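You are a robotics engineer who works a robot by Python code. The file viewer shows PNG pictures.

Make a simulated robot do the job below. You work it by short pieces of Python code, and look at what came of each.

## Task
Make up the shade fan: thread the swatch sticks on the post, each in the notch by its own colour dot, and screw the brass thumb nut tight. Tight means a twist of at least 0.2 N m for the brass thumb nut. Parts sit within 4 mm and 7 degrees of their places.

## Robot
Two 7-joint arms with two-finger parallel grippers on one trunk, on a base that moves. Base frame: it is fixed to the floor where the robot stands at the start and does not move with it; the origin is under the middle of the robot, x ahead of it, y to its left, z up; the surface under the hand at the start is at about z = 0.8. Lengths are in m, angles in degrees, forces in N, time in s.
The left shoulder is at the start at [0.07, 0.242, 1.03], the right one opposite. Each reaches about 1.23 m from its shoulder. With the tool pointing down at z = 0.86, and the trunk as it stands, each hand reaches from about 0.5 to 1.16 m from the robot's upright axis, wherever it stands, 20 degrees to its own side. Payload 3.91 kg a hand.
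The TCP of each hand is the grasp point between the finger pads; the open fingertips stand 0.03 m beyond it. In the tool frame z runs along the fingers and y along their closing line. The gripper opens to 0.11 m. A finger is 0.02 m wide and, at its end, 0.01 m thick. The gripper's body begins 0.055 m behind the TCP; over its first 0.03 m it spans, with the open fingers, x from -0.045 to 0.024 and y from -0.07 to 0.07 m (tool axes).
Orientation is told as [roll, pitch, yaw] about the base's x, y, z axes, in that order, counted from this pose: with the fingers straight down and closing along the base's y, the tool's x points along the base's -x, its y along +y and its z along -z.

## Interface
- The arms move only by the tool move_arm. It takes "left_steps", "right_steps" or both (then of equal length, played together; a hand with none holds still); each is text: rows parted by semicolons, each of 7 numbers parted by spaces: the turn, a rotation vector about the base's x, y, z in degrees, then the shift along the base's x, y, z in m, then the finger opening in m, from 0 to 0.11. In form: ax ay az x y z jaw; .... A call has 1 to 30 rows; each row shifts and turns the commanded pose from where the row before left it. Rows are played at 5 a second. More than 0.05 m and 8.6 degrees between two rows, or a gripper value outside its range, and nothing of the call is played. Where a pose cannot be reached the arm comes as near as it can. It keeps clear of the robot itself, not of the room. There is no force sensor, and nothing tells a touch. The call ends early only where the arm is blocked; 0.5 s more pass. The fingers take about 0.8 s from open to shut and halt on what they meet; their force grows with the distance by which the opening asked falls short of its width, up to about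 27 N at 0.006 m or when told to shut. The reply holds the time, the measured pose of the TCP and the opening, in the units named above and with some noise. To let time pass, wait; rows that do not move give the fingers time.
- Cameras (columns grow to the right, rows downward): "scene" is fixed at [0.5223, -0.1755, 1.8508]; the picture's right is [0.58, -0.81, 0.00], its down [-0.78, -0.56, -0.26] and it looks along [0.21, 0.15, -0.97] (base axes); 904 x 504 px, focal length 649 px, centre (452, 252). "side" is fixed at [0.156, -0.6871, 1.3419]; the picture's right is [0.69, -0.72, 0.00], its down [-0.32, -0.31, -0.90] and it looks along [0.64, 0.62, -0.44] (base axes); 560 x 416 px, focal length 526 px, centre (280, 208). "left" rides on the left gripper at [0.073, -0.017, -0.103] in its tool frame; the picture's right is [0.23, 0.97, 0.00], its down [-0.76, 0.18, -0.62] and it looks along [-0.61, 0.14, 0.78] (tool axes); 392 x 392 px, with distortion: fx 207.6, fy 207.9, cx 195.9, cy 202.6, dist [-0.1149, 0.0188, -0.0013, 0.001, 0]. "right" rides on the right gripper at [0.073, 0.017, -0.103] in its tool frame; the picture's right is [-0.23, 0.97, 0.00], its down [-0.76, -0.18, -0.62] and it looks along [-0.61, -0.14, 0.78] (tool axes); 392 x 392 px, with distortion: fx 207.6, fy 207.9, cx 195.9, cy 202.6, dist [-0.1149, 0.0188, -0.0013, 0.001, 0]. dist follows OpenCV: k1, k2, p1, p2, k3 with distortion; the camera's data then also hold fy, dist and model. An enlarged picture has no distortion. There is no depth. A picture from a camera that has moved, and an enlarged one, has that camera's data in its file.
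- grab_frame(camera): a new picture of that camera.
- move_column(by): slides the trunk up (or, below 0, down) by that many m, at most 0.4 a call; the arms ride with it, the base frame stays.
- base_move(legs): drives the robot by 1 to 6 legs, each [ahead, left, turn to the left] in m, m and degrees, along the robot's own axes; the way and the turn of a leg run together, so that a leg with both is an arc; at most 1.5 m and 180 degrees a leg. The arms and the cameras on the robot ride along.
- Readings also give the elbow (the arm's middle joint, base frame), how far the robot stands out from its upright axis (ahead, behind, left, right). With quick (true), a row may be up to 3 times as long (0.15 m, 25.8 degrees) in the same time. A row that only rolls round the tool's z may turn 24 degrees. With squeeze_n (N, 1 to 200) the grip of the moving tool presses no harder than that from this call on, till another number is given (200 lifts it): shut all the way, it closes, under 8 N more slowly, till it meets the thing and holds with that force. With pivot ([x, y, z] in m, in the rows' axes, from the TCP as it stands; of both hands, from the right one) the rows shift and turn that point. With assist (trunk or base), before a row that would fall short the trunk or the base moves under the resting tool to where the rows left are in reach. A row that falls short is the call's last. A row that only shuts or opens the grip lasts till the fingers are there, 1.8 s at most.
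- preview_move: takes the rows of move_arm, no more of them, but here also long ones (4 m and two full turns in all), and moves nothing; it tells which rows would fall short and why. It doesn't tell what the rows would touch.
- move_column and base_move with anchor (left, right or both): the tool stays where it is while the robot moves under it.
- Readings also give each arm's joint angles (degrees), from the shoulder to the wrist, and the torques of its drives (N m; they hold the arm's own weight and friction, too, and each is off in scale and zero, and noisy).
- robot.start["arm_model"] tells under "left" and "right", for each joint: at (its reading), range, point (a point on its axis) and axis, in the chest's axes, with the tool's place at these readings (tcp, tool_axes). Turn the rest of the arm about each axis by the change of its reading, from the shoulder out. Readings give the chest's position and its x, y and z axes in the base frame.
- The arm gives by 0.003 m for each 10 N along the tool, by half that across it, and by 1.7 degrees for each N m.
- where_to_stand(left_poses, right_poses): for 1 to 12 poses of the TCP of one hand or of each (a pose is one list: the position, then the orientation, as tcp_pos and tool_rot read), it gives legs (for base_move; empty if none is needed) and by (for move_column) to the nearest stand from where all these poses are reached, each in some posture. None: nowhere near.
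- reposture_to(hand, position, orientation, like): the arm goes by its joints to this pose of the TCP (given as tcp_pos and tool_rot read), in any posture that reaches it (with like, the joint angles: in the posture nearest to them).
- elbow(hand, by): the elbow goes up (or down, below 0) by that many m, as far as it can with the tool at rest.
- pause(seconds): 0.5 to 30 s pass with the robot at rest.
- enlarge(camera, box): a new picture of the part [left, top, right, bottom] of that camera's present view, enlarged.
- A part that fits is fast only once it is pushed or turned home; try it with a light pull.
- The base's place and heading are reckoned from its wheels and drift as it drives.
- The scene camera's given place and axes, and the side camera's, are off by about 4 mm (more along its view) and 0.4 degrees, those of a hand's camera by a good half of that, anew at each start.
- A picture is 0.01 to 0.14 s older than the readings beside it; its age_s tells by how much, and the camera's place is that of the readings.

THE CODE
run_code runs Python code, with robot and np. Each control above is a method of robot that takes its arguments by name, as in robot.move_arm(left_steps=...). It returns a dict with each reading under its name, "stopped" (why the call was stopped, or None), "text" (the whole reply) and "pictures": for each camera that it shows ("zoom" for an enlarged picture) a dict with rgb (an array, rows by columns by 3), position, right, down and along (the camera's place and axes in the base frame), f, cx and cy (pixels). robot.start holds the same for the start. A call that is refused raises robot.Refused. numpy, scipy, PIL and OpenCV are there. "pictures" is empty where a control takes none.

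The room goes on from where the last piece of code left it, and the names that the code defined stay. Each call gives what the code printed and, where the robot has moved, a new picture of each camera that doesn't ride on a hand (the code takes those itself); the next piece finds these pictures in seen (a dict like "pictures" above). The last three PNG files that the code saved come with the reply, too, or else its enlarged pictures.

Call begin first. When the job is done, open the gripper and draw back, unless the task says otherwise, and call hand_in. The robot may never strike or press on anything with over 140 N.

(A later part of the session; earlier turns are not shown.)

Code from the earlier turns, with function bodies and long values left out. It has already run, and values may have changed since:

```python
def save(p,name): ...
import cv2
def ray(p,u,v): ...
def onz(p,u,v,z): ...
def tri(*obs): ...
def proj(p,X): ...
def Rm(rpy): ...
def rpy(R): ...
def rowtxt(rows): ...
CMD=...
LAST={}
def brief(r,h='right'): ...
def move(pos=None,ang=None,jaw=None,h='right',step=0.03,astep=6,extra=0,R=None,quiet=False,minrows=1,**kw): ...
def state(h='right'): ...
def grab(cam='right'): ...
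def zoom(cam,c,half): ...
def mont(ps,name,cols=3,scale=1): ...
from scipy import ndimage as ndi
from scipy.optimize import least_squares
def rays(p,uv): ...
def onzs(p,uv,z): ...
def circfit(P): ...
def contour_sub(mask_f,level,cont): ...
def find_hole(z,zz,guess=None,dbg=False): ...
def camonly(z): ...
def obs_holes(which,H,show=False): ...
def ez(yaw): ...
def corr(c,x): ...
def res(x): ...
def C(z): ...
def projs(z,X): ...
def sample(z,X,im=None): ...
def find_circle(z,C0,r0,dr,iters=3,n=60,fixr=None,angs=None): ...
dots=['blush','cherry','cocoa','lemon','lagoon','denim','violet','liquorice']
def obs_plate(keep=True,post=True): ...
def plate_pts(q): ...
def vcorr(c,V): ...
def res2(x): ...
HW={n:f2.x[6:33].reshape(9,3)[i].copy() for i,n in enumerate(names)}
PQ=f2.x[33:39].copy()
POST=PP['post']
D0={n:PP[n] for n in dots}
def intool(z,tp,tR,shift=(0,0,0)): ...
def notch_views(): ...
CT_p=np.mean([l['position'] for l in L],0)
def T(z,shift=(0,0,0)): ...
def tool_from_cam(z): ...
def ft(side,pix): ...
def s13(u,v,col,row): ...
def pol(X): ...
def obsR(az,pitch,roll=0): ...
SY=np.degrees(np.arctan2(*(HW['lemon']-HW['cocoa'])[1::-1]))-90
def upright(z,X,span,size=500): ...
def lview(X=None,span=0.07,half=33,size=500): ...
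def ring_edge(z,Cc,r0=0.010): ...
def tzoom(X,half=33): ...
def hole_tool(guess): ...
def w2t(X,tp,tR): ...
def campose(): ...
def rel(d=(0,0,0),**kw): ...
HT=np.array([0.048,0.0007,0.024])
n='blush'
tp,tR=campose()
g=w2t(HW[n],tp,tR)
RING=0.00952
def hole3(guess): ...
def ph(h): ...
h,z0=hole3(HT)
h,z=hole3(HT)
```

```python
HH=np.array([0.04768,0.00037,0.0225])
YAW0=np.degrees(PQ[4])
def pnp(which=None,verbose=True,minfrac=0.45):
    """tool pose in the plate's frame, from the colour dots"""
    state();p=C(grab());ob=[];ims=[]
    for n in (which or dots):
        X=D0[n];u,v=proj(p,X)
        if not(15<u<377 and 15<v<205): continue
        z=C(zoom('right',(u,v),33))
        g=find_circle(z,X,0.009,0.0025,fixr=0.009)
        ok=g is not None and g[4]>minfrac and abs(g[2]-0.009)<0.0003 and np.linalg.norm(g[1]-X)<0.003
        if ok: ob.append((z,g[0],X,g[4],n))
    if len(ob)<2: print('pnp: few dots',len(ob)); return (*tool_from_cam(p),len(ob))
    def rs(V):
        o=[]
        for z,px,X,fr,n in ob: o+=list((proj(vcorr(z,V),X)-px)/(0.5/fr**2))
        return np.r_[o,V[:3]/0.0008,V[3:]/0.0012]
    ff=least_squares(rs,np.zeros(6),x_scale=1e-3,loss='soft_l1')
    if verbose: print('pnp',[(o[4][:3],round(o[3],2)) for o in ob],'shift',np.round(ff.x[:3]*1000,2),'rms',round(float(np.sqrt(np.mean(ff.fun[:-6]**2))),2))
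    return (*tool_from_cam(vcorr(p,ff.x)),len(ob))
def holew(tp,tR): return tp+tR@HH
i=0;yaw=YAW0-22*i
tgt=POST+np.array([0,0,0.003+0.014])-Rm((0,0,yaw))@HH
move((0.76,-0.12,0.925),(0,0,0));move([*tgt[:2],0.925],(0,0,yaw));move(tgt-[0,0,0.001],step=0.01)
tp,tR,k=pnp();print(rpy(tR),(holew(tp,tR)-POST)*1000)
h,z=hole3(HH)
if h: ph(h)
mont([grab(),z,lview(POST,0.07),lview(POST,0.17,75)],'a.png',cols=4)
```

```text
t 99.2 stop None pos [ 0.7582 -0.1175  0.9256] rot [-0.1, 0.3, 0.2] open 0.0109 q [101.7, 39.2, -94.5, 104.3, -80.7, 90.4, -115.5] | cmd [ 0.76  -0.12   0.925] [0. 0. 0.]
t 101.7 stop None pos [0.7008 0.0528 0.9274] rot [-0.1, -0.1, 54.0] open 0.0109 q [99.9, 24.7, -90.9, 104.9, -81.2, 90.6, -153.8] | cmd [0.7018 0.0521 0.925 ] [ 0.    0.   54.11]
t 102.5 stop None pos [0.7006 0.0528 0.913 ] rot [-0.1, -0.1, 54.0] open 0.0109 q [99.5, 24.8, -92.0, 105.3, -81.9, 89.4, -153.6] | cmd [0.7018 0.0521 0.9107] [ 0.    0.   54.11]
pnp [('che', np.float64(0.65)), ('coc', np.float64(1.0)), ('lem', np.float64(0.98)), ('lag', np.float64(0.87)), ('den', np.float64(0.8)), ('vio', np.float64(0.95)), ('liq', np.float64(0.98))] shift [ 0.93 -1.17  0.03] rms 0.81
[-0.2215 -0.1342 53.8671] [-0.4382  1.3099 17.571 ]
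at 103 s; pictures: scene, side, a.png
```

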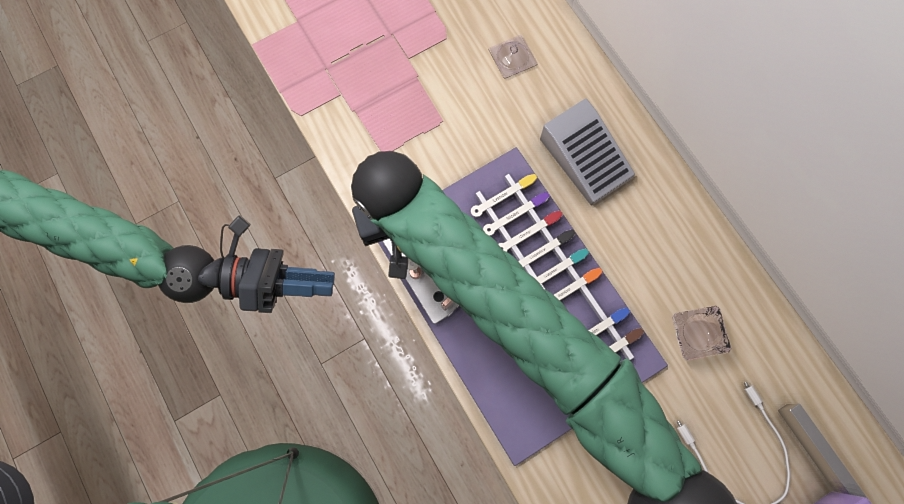

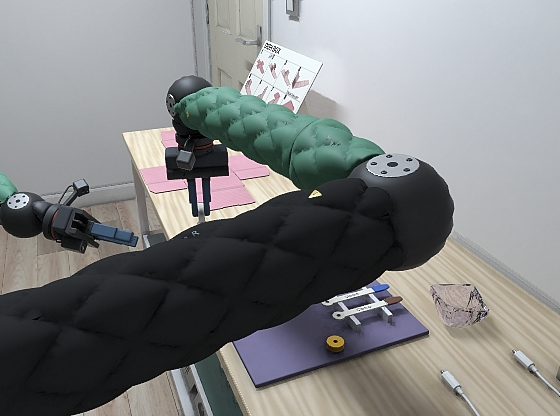

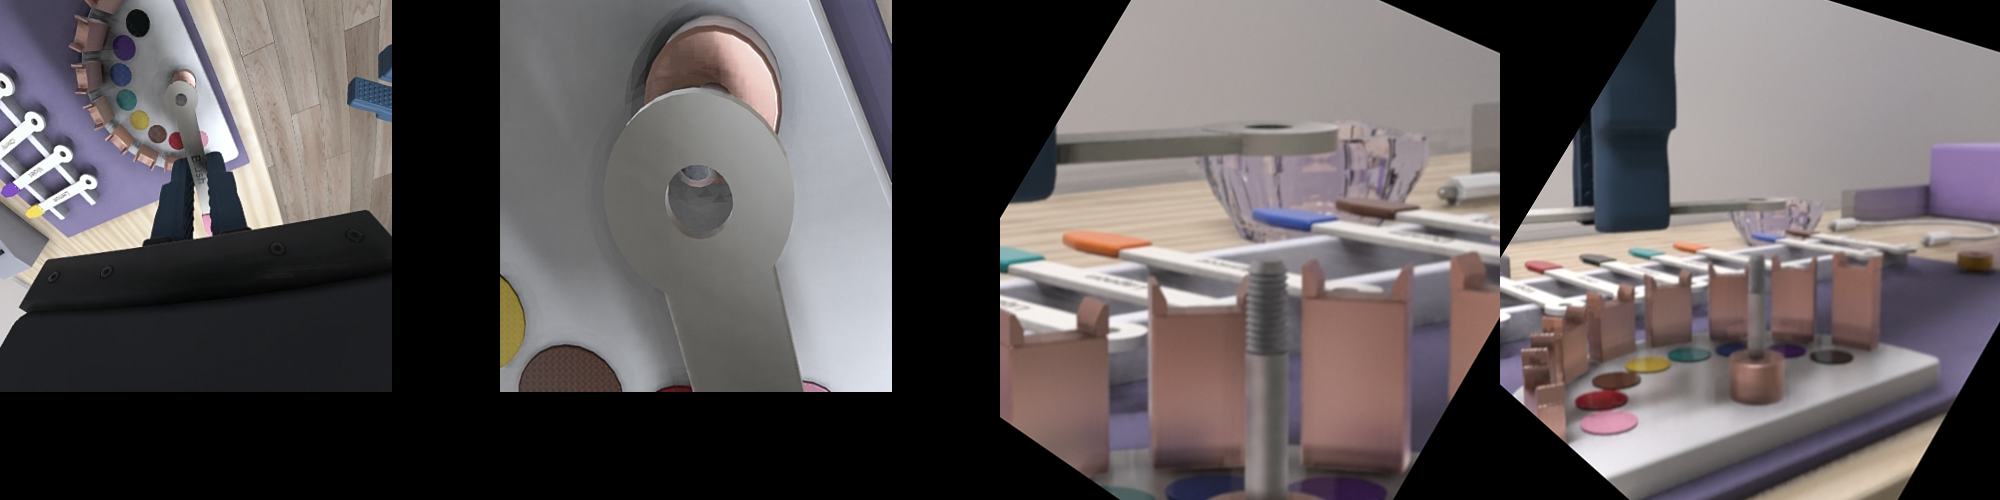

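```python
def servo(dz,tol=0.0003,its=4,gain=0.9,which=None):
    for k in range(its):
        tp,tR,nn=pnp(which,verbose=False);e=holew(tp,tR)-POST-[0,0,dz]
        print('  err',np.round(e*1000,2),'rpy',np.round(rpy(tR),2),'dots',nn)
        if np.hypot(*e[:2])<tol and abs(e[2])<0.001: break
        if k==its-1: break
        d=-e*gain
        if abs(e[2])<0.0006: d[2]=0
        rel(d,step=0.004,quiet=True)
    return tp,tR,e
def draw_circle(z,X,r,col,im=None):
    im=np.ascontiguousarray(np.asarray(z['rgb']).astype(np.uint8).copy()) if im is None else im
    a=np.linspace(0,2*np.pi,24,endpoint=False);uv=projs(z,X+r*np.c_[np.cos(a),np.sin(a),0*a])
    for u,v in uv: cv2.circle(im,(int(round(u)),int(round(v))),1,col,-1)
    return im
def crop(z,X,hw,scale):
    u,v=proj(z,X);u0,v0=int(round(u-hw)),int(round(v-hw))
    M=np.array([[scale,0,-u0*scale],[0,scale,-v0*scale]],float)
    d=dict(z);d['rgb']=cv2.warpAffine(np.asarray(z['rgb']).astype(np.uint8),M,(int(2*hw*scale),)*2,flags=cv2.INTER_CUBIC)
    d['f']=z['f']*scale;d['cx']=(z['cx']-u0)*scale;d['cy']=(z['cy']-v0)*scale;return d
def check(tp,tR,name='a.png'):
    z=tzoom(HH);zc=crop(z,HH,83,3);im=draw_circle(zc,w2t(POST,tp,tR),0.002,(255,0,0));im=draw_circle(zc,HH,0.00337,(0,255,0),im)
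    mont([im,lview(POST-[0,0,0.012],0.06),lview(POST+[0.02,0,-0.015],0.17,75)],name,cols=3)
tp,tR,e=servo(0.006);check(tp,tR)
```

```text
err [-0.45  1.31 11.56] rpy [-0.22 -0.13 53.87] dots 7
  err [-1.05  0.02  1.57] rpy [-0.3  -0.1  53.88] dots 7
  err [0.45 0.06 0.06] rpy [-0.24 -0.05 53.89] dots 7
  err [0.44 0.04 0.05] rpy [-0.25 -0.05 53.89] dots 7
at 107 s; pictures: scene, side, a.png
```

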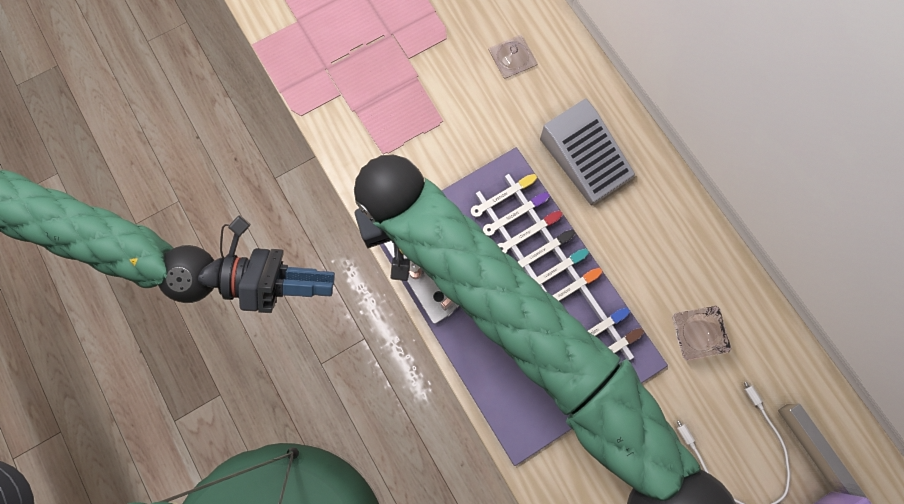

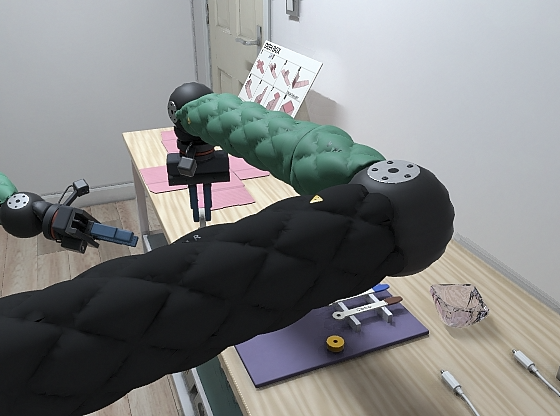

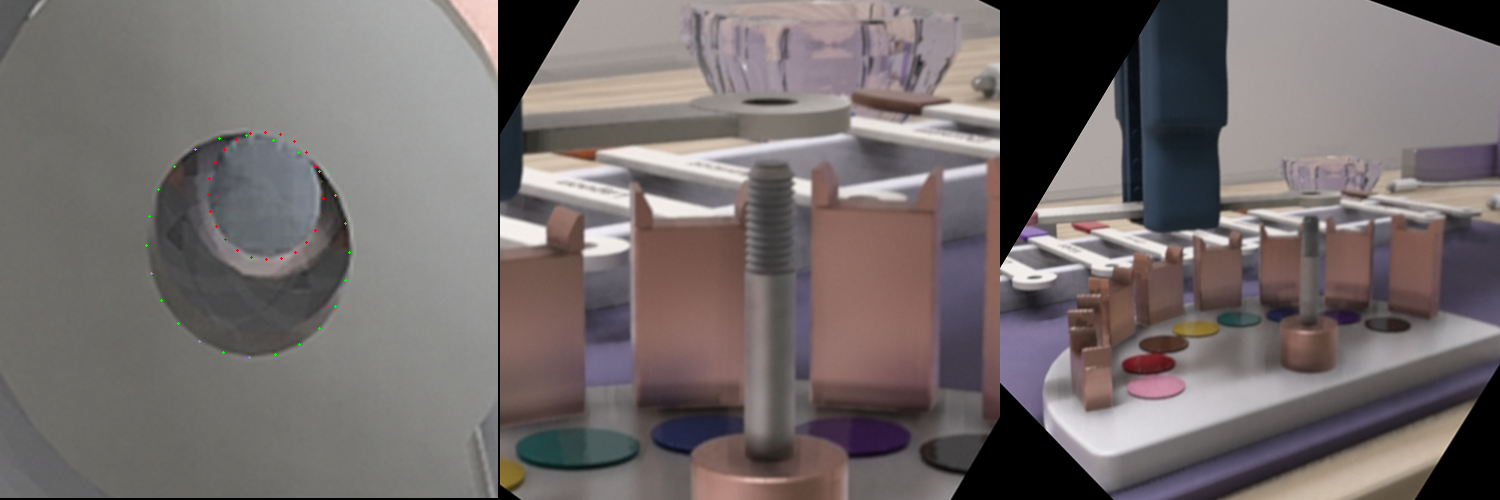

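```python
RING=0.00943
HH=CT_p+(HH-CT_p)*0.00943/0.00952;print(HH)
for k in range(2):
    rel((0,0,-0.005),step=0.002,quiet=True)
    tp,tR,nn=pnp(verbose=False);print((holew(tp,tR)-POST)*1000,rpy(tR))
check(tp,tR)
```

```text
[0.0479 0.0005 0.0213]
[-0.7531 -0.2584  1.9767] [-0.3255 -0.1985 53.959 ]
[-0.589   0.2595 -2.5833] [-0.2748 -0.1336 53.8756]
at 110 s; pictures: scene, side, a.png
```

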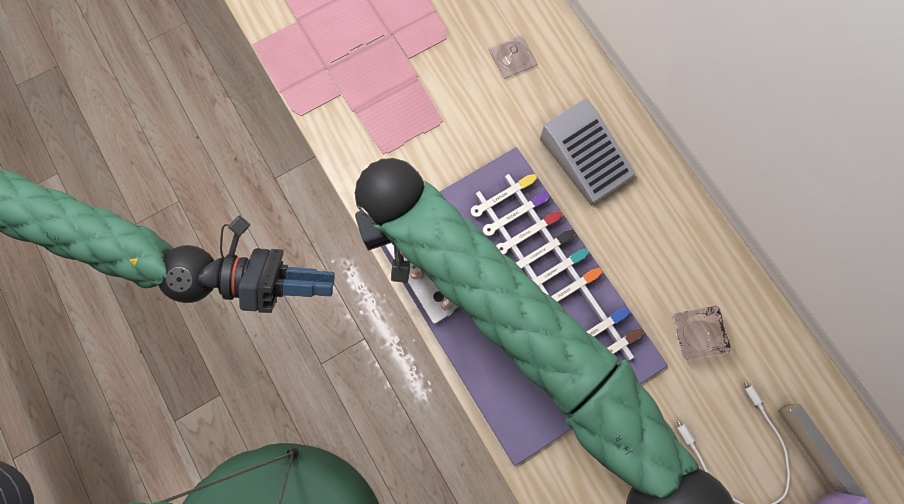

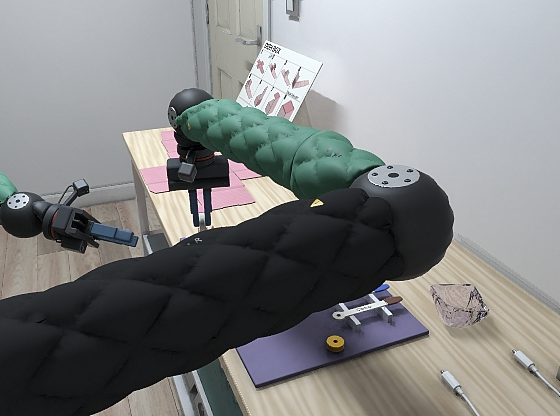

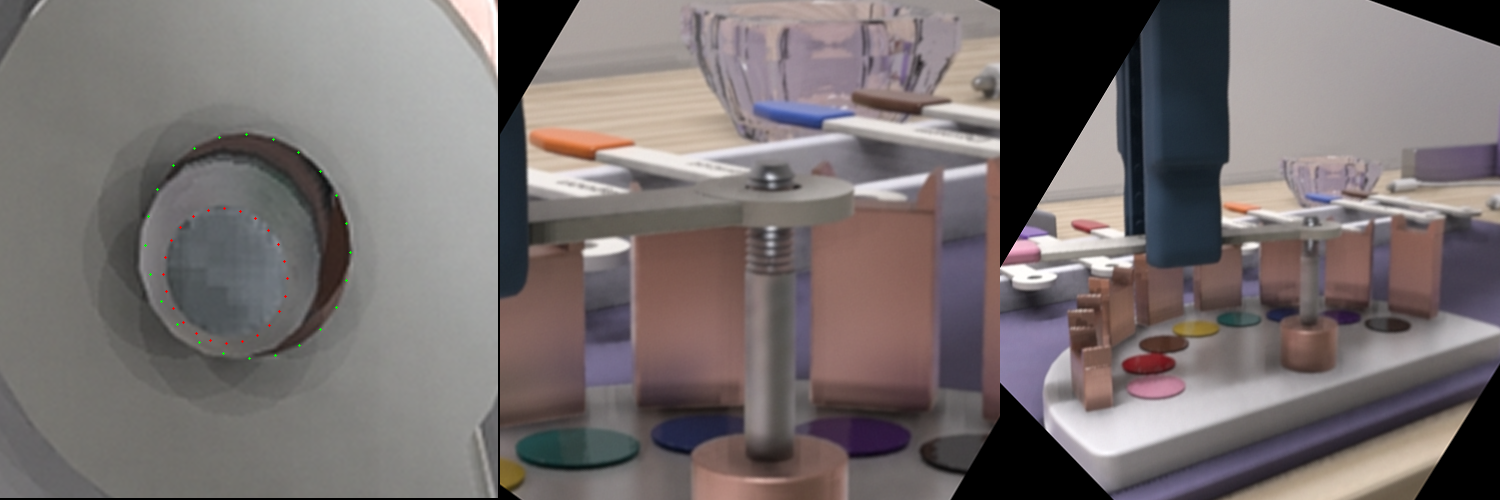

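```python
def descend(dz,step=0.006,which=None,gain=0.7):
    while True:
        tp,tR,nn=pnp(which,verbose=False);e=holew(tp,tR)-POST
        print('  at',np.round(e*1000,2),'rpy',np.round(rpy(tR),2),'dots',nn)
        if np.hypot(*e[:2])>0.002: print('too far off');raise RuntimeError('off')
        left=e[2]-dz
        if left<0.0005: return tp,tR,e
        rel((-gain*e[0],-gain*e[1],-min(step,left)),step=0.002,quiet=True)
tp,tR,e=descend(-0.025);check(tp,tR)
Xn=np.array([*POST[:2],0.84])+0.071*ez(yaw)
mont([lview(Xn,0.06),C(zoom('right',proj(C(grab()),Xn),40))],'b.png')
```

```text
at [-0.52  0.23 -2.58] rpy [-0.28 -0.13 53.87] dots 7
  at [-0.83 -0.06 -7.74] rpy [-0.33 -0.05 54.01] dots 7
  at [  0.38  -0.65 -14.93] rpy [-0.18 -0.15 53.79] dots 6
  at [  0.17  -0.04 -20.78] rpy [-0.29 -0.11 53.9 ] dots 7
  at [ -0.27  -0.05 -24.12] rpy [-0.2  -0.09 53.83] dots 6
  at [ -0.16   0.08 -25.79] rpy [-0.35 -0.14 53.92] dots 6
at 117 s; pictures: scene, side, a.png, b.png
```

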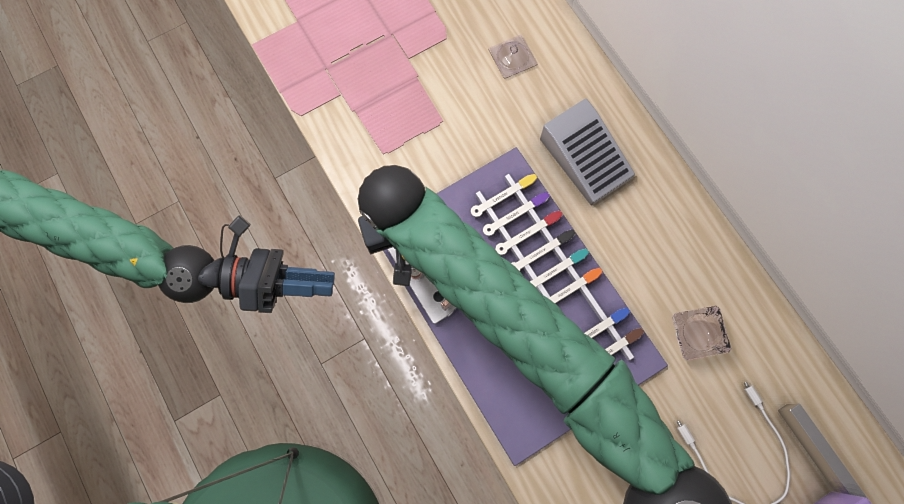

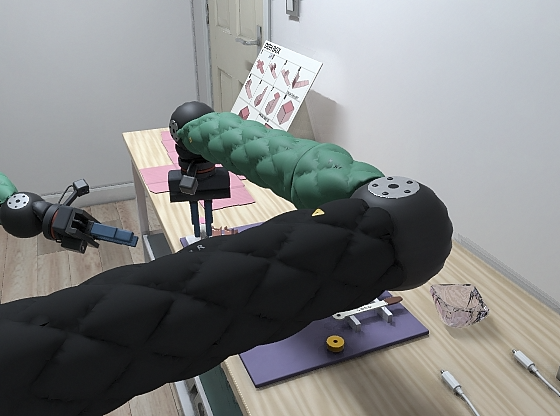

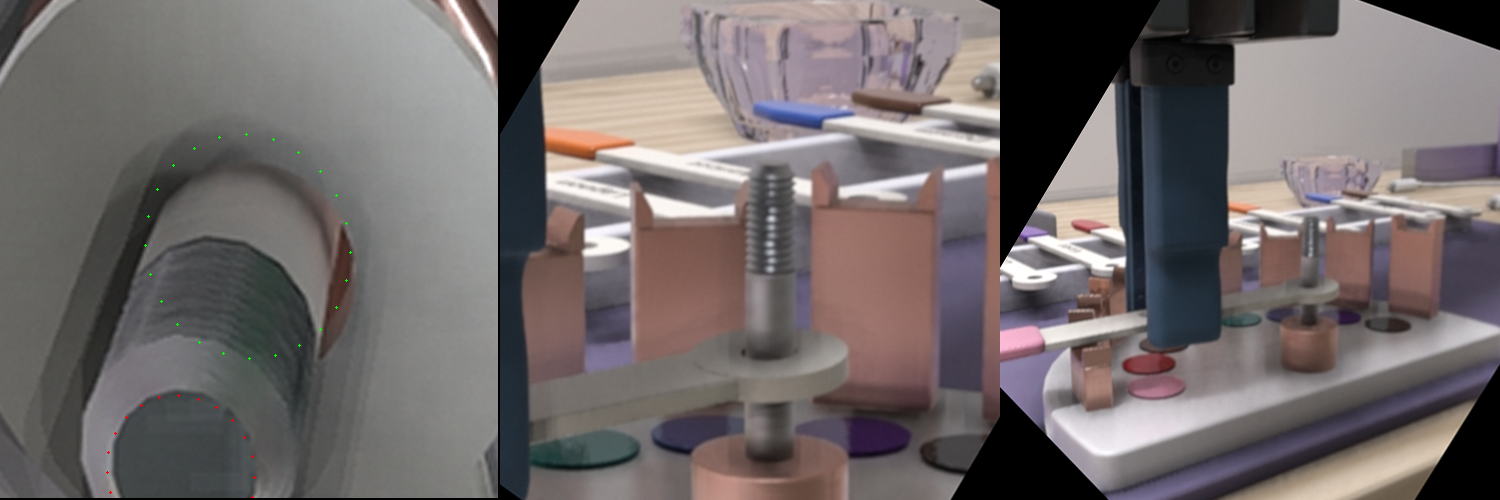

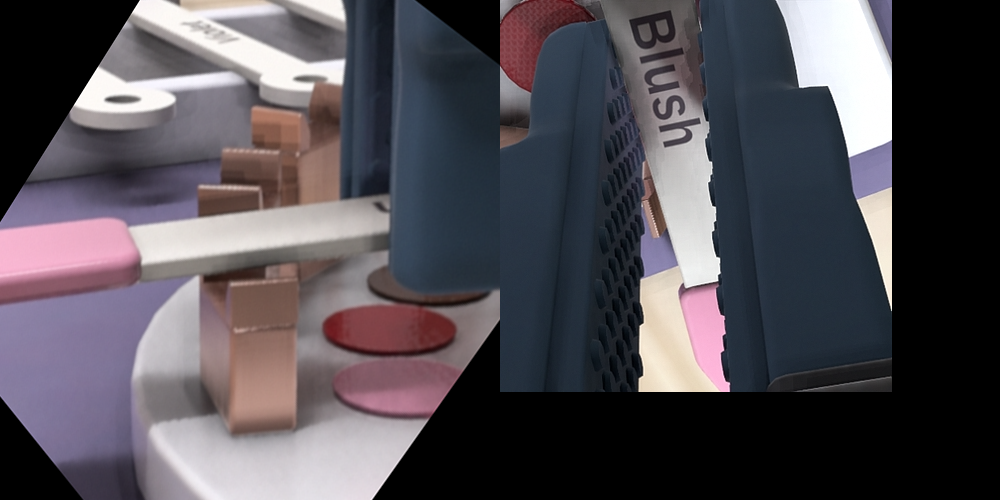

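```python
tp,tR,e=descend(-0.0315,step=0.003);check(tp,tR)
mont([lview(Xn,0.06),C(zoom('right',proj(C(grab()),Xn),40))],'b.png')
```

```text
at [ -0.16   0.09 -25.76] rpy [-0.35 -0.14 53.9 ] dots 6
  at [ -0.44  -0.08 -28.76] rpy [-0.29 -0.06 53.94] dots 5
  at [ -0.19   0.07 -30.97] rpy [-0.32 -0.03 53.95] dots 5
  at [ -0.14   0.1  -31.23] rpy [-0.32 -0.06 53.95] dots 5
at 121 s; pictures: scene, side, a.png, b.png
```

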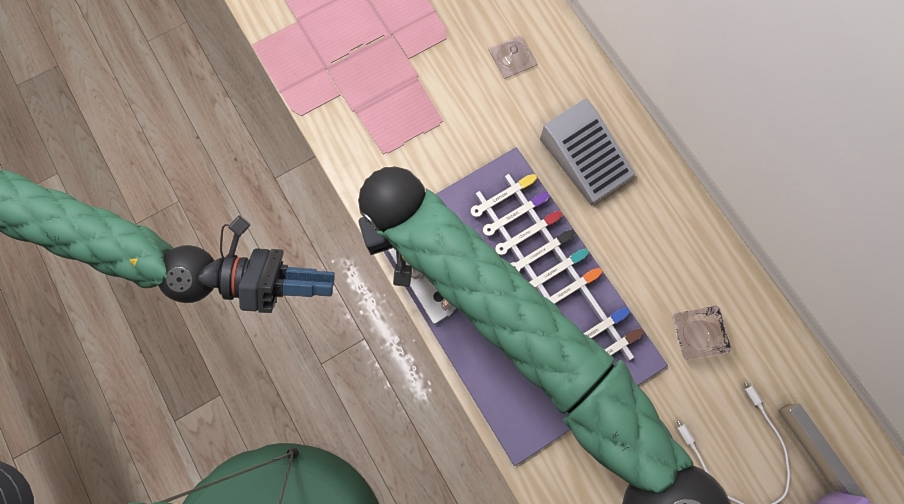

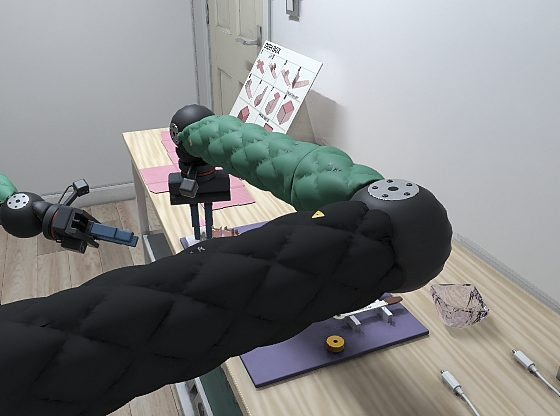

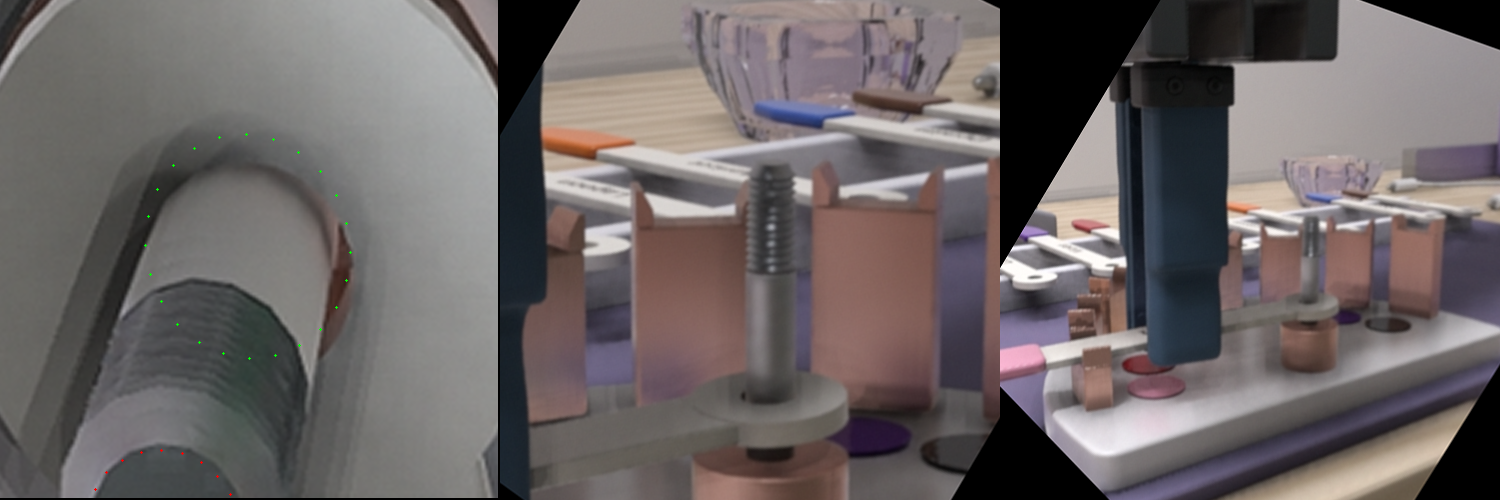

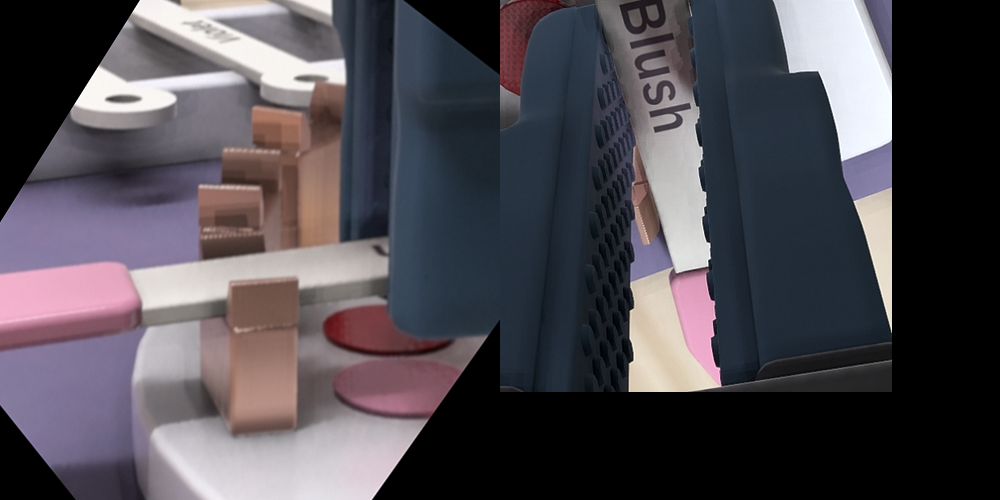

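```python
move(jaw=0.020,extra=3);state();v1=lview(POST-[0,0,0.018],0.06);v2=lview(Xn,0.06)
rel((0,0,0.02),step=0.005,quiet=True);rel((0,0,0.045),step=0.015);state()
p=C(grab())
mont([v1,v2,lview(POST+[0.02,0,-0.015],0.17,75),C(zoom('right',proj(p,Xn),33)),C(zoom('right',proj(p,POST-[0,0,0.03]),33)),p],'a.png',cols=3)
```

```text
t 122.6 stop None pos [0.7014 0.0514 0.8605] rot [-0.1, 0.0, 54.0] open 0.02 q [96.3, 24.8, -93.8, 105.7, -85.4, 87.3, -153.4] | cmd [0.7041 0.0511 0.8595] [ 0.    0.   54.11]
t 125.7 stop None pos [0.7024 0.0525 0.9275] rot [-0.2, 0.0, 54.0] open 0.02 q [99.8, 24.7, -91.0, 104.7, -81.3, 90.6, -153.9] | cmd [0.7041 0.0511 0.9245] [ 0.    0.   54.11]
at 126 s; pictures: scene, side, a.png
```

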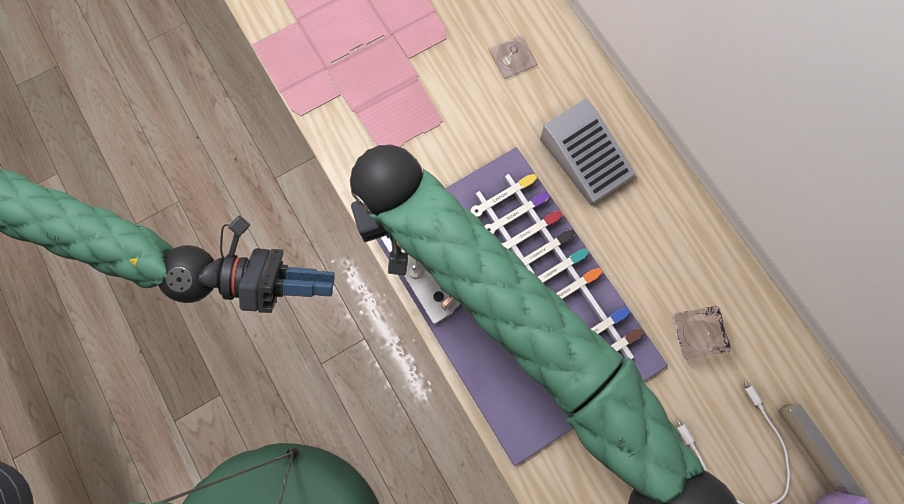

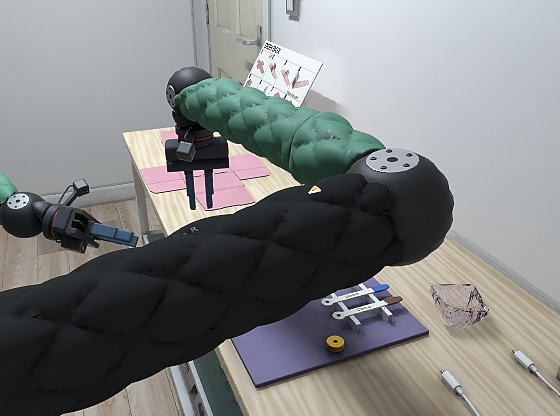

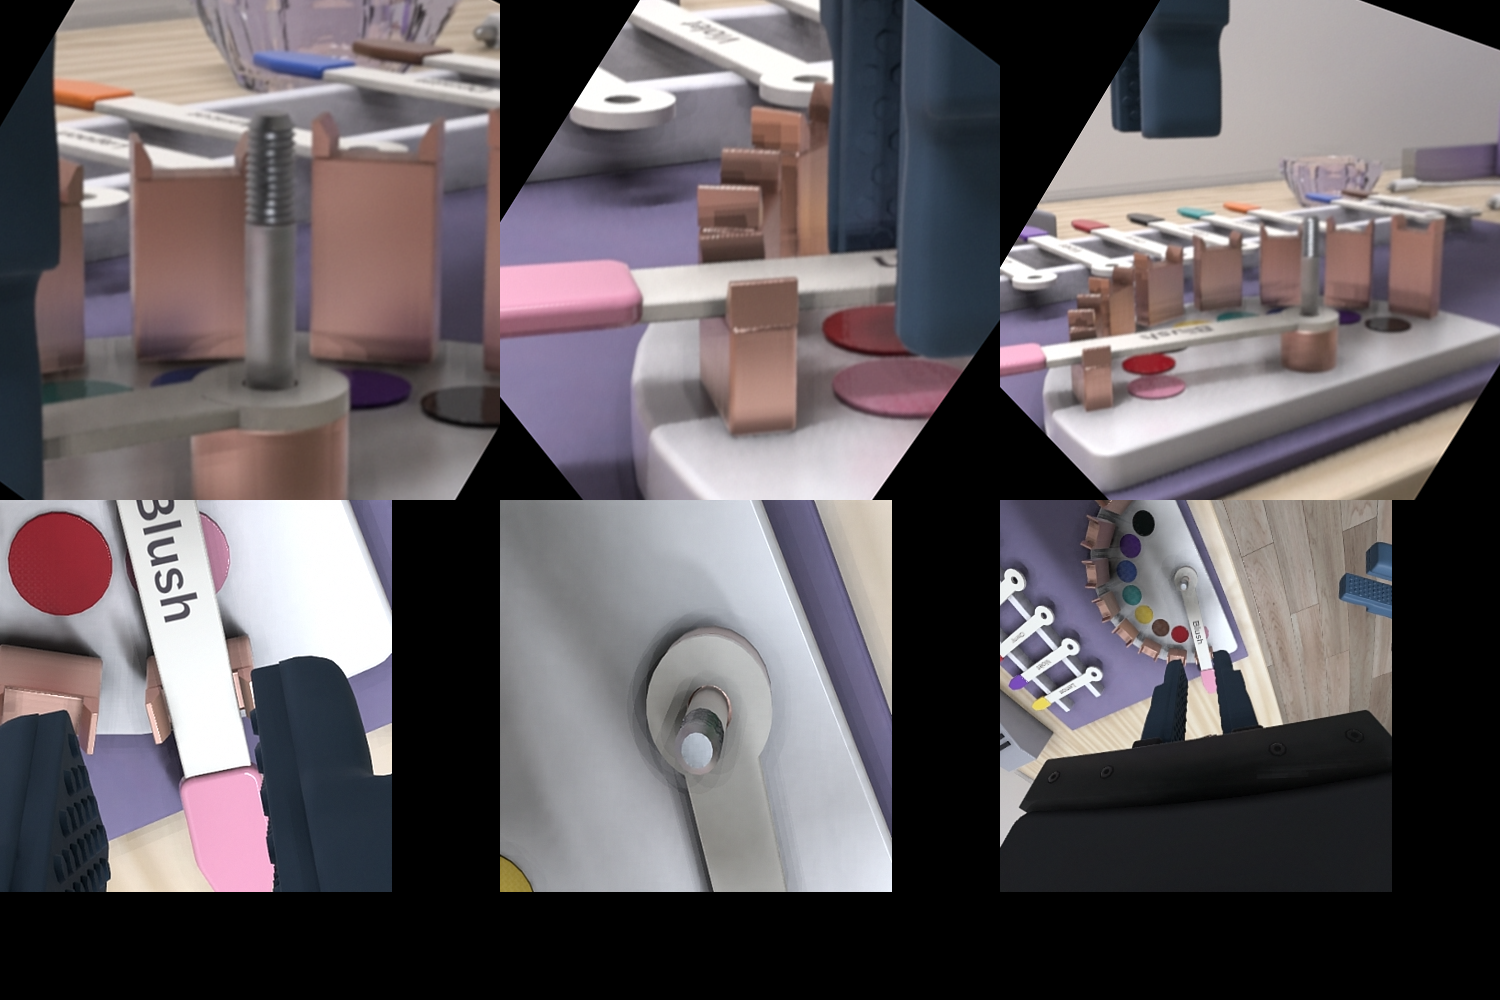

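```python
HT=np.array([0.048,0.0005,0.0240])
def pick(n):
    global HH
    pos=HW[n]+0.048*ez(SY)+[0.0015,0,0];pos[2]=0.925
    assert CMD['right'][0][2]>0.915
    move(pos,(0,0,SY),jaw=0.028,quiet=True)
    pos[2]=0.866;move(pos,step=0.015,quiet=True)
    tp,tR=campose();g=w2t(HW[n],tp,tR);h,z=hole3(g);ph(h)
    assert np.linalg.norm(h['X3']-g)<0.004
    d=tR@(h['X3']-HT);dz=d[2];d[2]=dz+0.006;rel(d,step=0.005,quiet=True);state()
    h,z=hole3(HT+[0,0,0.006]);ph(h);assert abs(h['X3'][2]-HT[2]-0.006)<0.003 and abs(h['X3'][1])<0.004
    rel(tR@(h['X3']-HT),step=0.003,quiet=True);state()
    h,z=hole3(HT);ph(h)
    if abs(h['X3'][2]-HT[2])>0.0007:
        rel((0,0,-(h['X3'][2]-HT[2])),quiet=True);state();h,z=hole3(HT);ph(h)
    assert np.linalg.norm(h['X3']-HT)<0.0025
    zc=tzoom([-0.03,0,0.025],45)
    move(jaw=0.016,extra=1,quiet=True);move(jaw=0.0,extra=2,squeeze_n=24,quiet=True);state();h,z0=hole3(HT);ph(h)
    rel((0,0,0.010),step=0.004,quiet=True);state();h,z=hole3(HT);ph(h);HH=h['X3'].copy()
    assert abs(HH[2]-HT[2])<0.003 and 0.009<LAST['r']['right_opening']<0.013
    pos=CMD['right'][0].copy();pos[2]=0.925;move(pos,step=0.015)
    return [zc,z]
def over(i):
    global yaw,Xn
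    yaw=YAW0-22*i;Xn=np.array([*POST[:2],0.84+0.003*i])+0.071*ez(yaw)
    tgt=POST+np.array([0,0,0.016])-Rm((0,0,yaw))@HH+[0.001,0,0]
    move([*tgt[:2],0.925],(0,0,yaw),quiet=True);move(tgt-[0,0,0.001],step=0.01,quiet=True)
    tp,tR,k=pnp();dy=yaw-rpy(tR)[2]
    return servo(0.006,tol=0.0004)
ims=pick('cherry');mont(ims,'b.png')
tp,tR,e=over(1);check(tp,tR)
```

```text
hole [47.148   0.052  37.5984] z by hole r 38.9 rms 0.014 ring rms 0.055 off 0.01
hole [47.4632 -0.417  29.8397] z by hole r 30.9 rms 0.016 ring rms 0.046 off 0.01
hole [49.303   0.7813 23.9341] z by hole r 24.9 rms 0.012 ring rms 0.055 off 0.01
hole [48.7407  0.4929 23.669 ] z by hole r 24.5 rms 0.014 ring rms 0.047 off 0.03
hole [48.7477  0.5088 23.627 ] z by hole r 24.5 rms 0.026 ring rms 0.062 off 0.03
t 138.7 stop None pos [ 0.8323 -0.0941  0.927 ] rot [-0.1, 0.2, -22.8] open 0.0109 q [101.9, 33.0, -96.4, 92.6, -80.3, 89.5, -98.2] | cmd [ 0.8334 -0.0964  0.925 ] [  0.     0.   -22.92]
pnp [('coc', np.float64(0.63)), ('lem', np.float64(0.9)), ('lag', np.float64(0.82)), ('den', np.float64(0.8)), ('vio', np.float64(0.93)), ('liq', np.float64(0.97))] shift [0.17 0.57 0.1 ] rms 0.61
  err [-1.01  1.58  9.31] rpy [-0.24 -0.03 32.03] dots 7
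  err [1.63 0.05 1.9 ] rpy [-0.1   0.04 31.99] dots 7
  err [-0.46 -0.04  0.39] rpy [-0.14 -0.03 32.01] dots 6
  err [ 0.3  -0.57 -0.18] rpy [-0.16 -0.03 32.02] dots 6
at 147 s; pictures: scene, side, b.png, a.png
```

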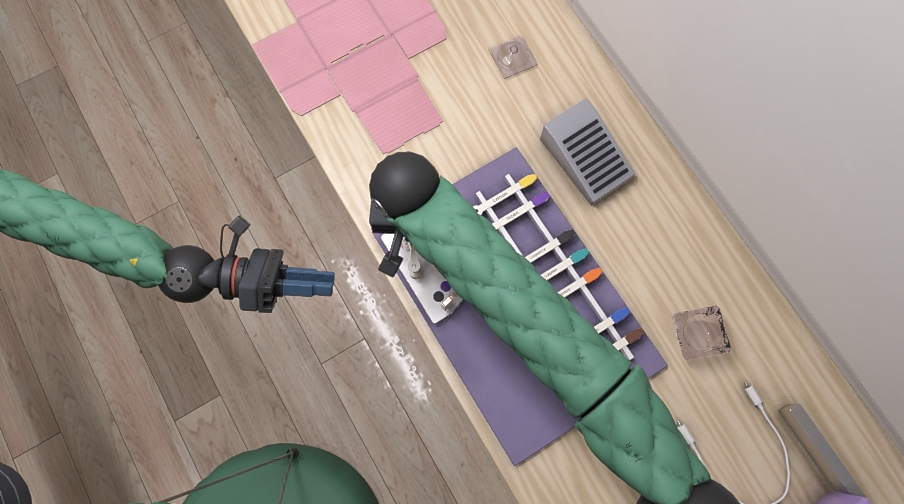

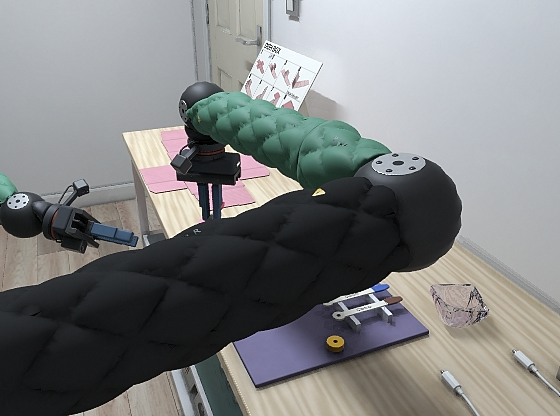

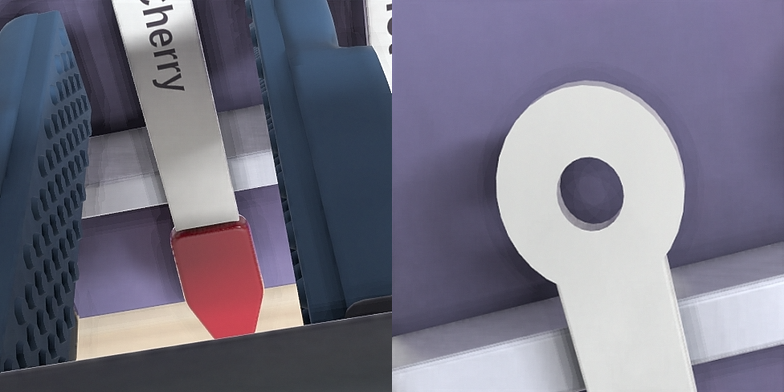

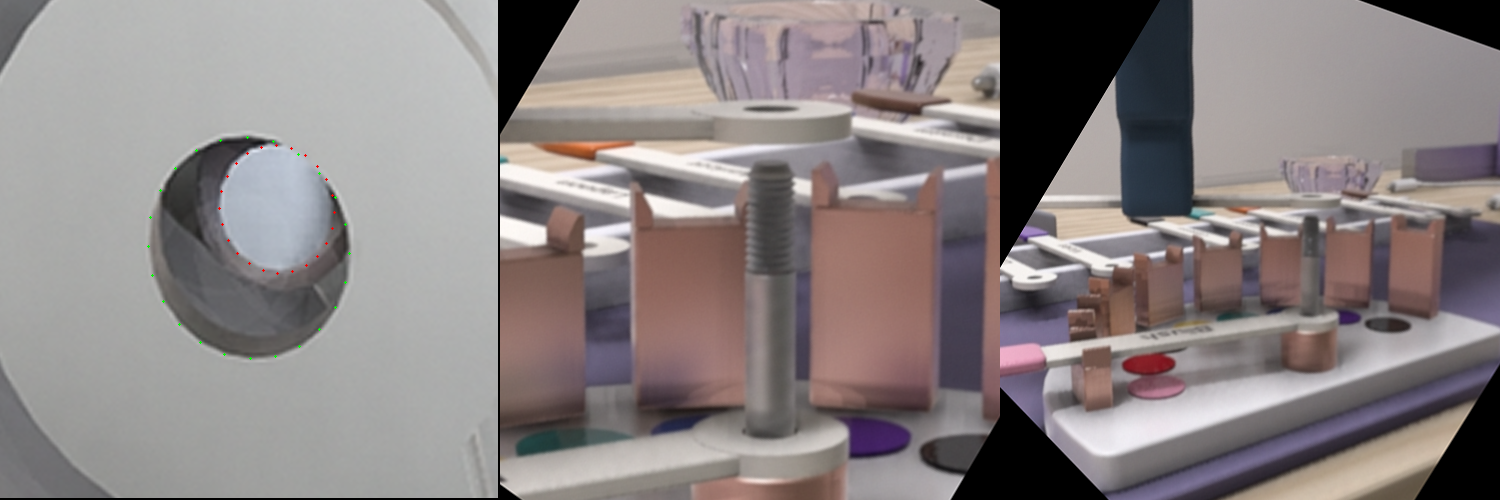

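```python
def seat(i): return -0.036+0.003*(i+1)
def lower(i):
    gap=0.029-(HH[2]+0.003)+0.0008
    tp,tR,e=descend(max(seat(i)+gap,-0.004),step=0.0035)
    tp,tR,e=descend(seat(i)+gap+0.003,step=0.006)
    tp,tR,e=descend(seat(i)+gap,step=0.003)
    z=tzoom(HH)
    mont([z,lview(POST-[0,0,0.015],0.06),lview((Xn+POST)/2-[0,0,0.012],0.11,50),lview(Xn,0.06)],'a.png',cols=4)
lower(1)
```

```text
at [ 0.29 -0.57  5.83] rpy [-0.16 -0.03 32.03] dots 6
  at [0.42 0.21 2.59] rpy [-0.11 -0.11 32.07] dots 7
  at [ 0.14  0.25 -0.95] rpy [-0.1  -0.01 32.04] dots 7
  at [-0.59 -0.12 -5.02] rpy [-0.17 -0.1  32.07] dots 7
  at [-0.59 -0.12 -5.05] rpy [-0.18 -0.1  32.08] dots 6
  at [ -0.36  -0.49 -10.12] rpy [-0.08  0.03 31.95] dots 5
  at [ -0.17   0.13 -16.67] rpy [-0.17 -0.07 32.05] dots 6
  at [  0.17  -0.17 -22.38] rpy [-0.11 -0.   32.06] dots 6
  at [  0.16  -0.09 -24.03] rpy [-0.2   0.04 32.08] dots 6
  at [  0.17  -0.1  -24.11] rpy [-0.2   0.04 32.09] dots 6
  at [  0.24   0.02 -26.87] rpy [-0.19  0.19 32.04] dots 6
at 159 s; pictures: scene, side, a.png
```

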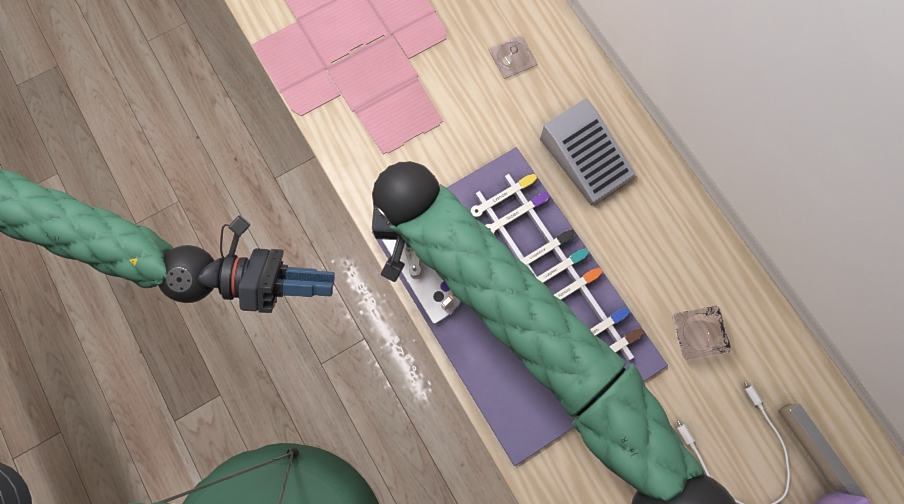

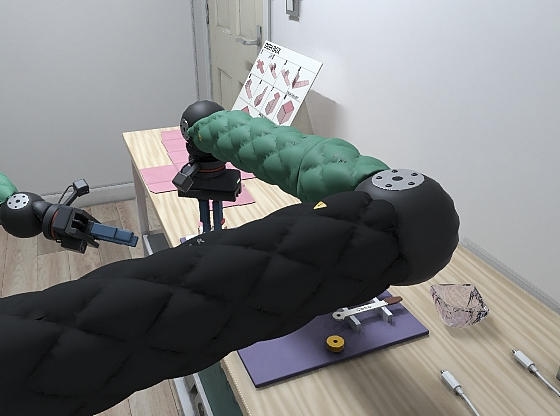

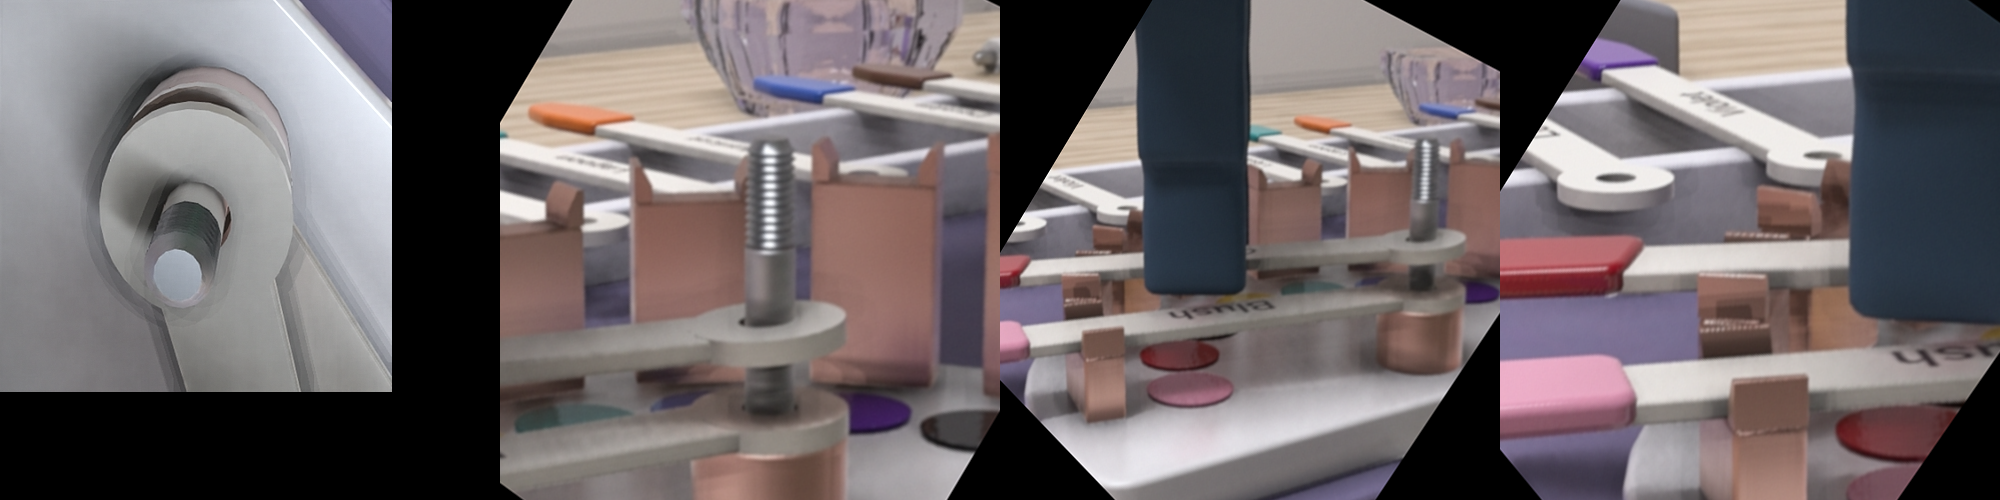

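```python
def release(i,name='a.png'):
    move(jaw=0.019,extra=3,quiet=True);state();v1=lview(POST-[0,0,0.018],0.06);v2=lview(Xn,0.06)
    rel((0,0,0.02),step=0.005,quiet=True);pos=CMD['right'][0].copy();pos[2]=0.93;move(pos,step=0.015,jaw=0.05);state()
    p=C(grab())
    mont([lview(POST-[0,0,0.018],0.06),lview(Xn,0.06),lview(POST+[0.03,0,-0.015],0.17,75),C(zoom('right',proj(p,Xn),33)),C(zoom('right',proj(p,POST-[0,0,0.03]),33)),p],name,cols=3)
rel((0,0,-0.0012));release(1)
```

```text
t 159.4 stop None pos [0.7141 0.0407 0.8675] rot [0.0, 0.1, 32.2] open 0.0109 q [97.5, 25.7, -95.2, 104.6, -84.4, 86.3, -133.7] | cmd [0.716  0.0383 0.8674] [ 0.    0.   32.11]
t 163.5 stop None pos [0.7146 0.0405 0.9308] rot [0.0, 0.2, 32.2] open 0.05 q [101.3, 25.5, -92.9, 103.6, -80.0, 89.5, -134.3] | cmd [0.716  0.0383 0.93  ] [ 0.    0.   32.11]
at 164 s; pictures: scene, side, a.png
```

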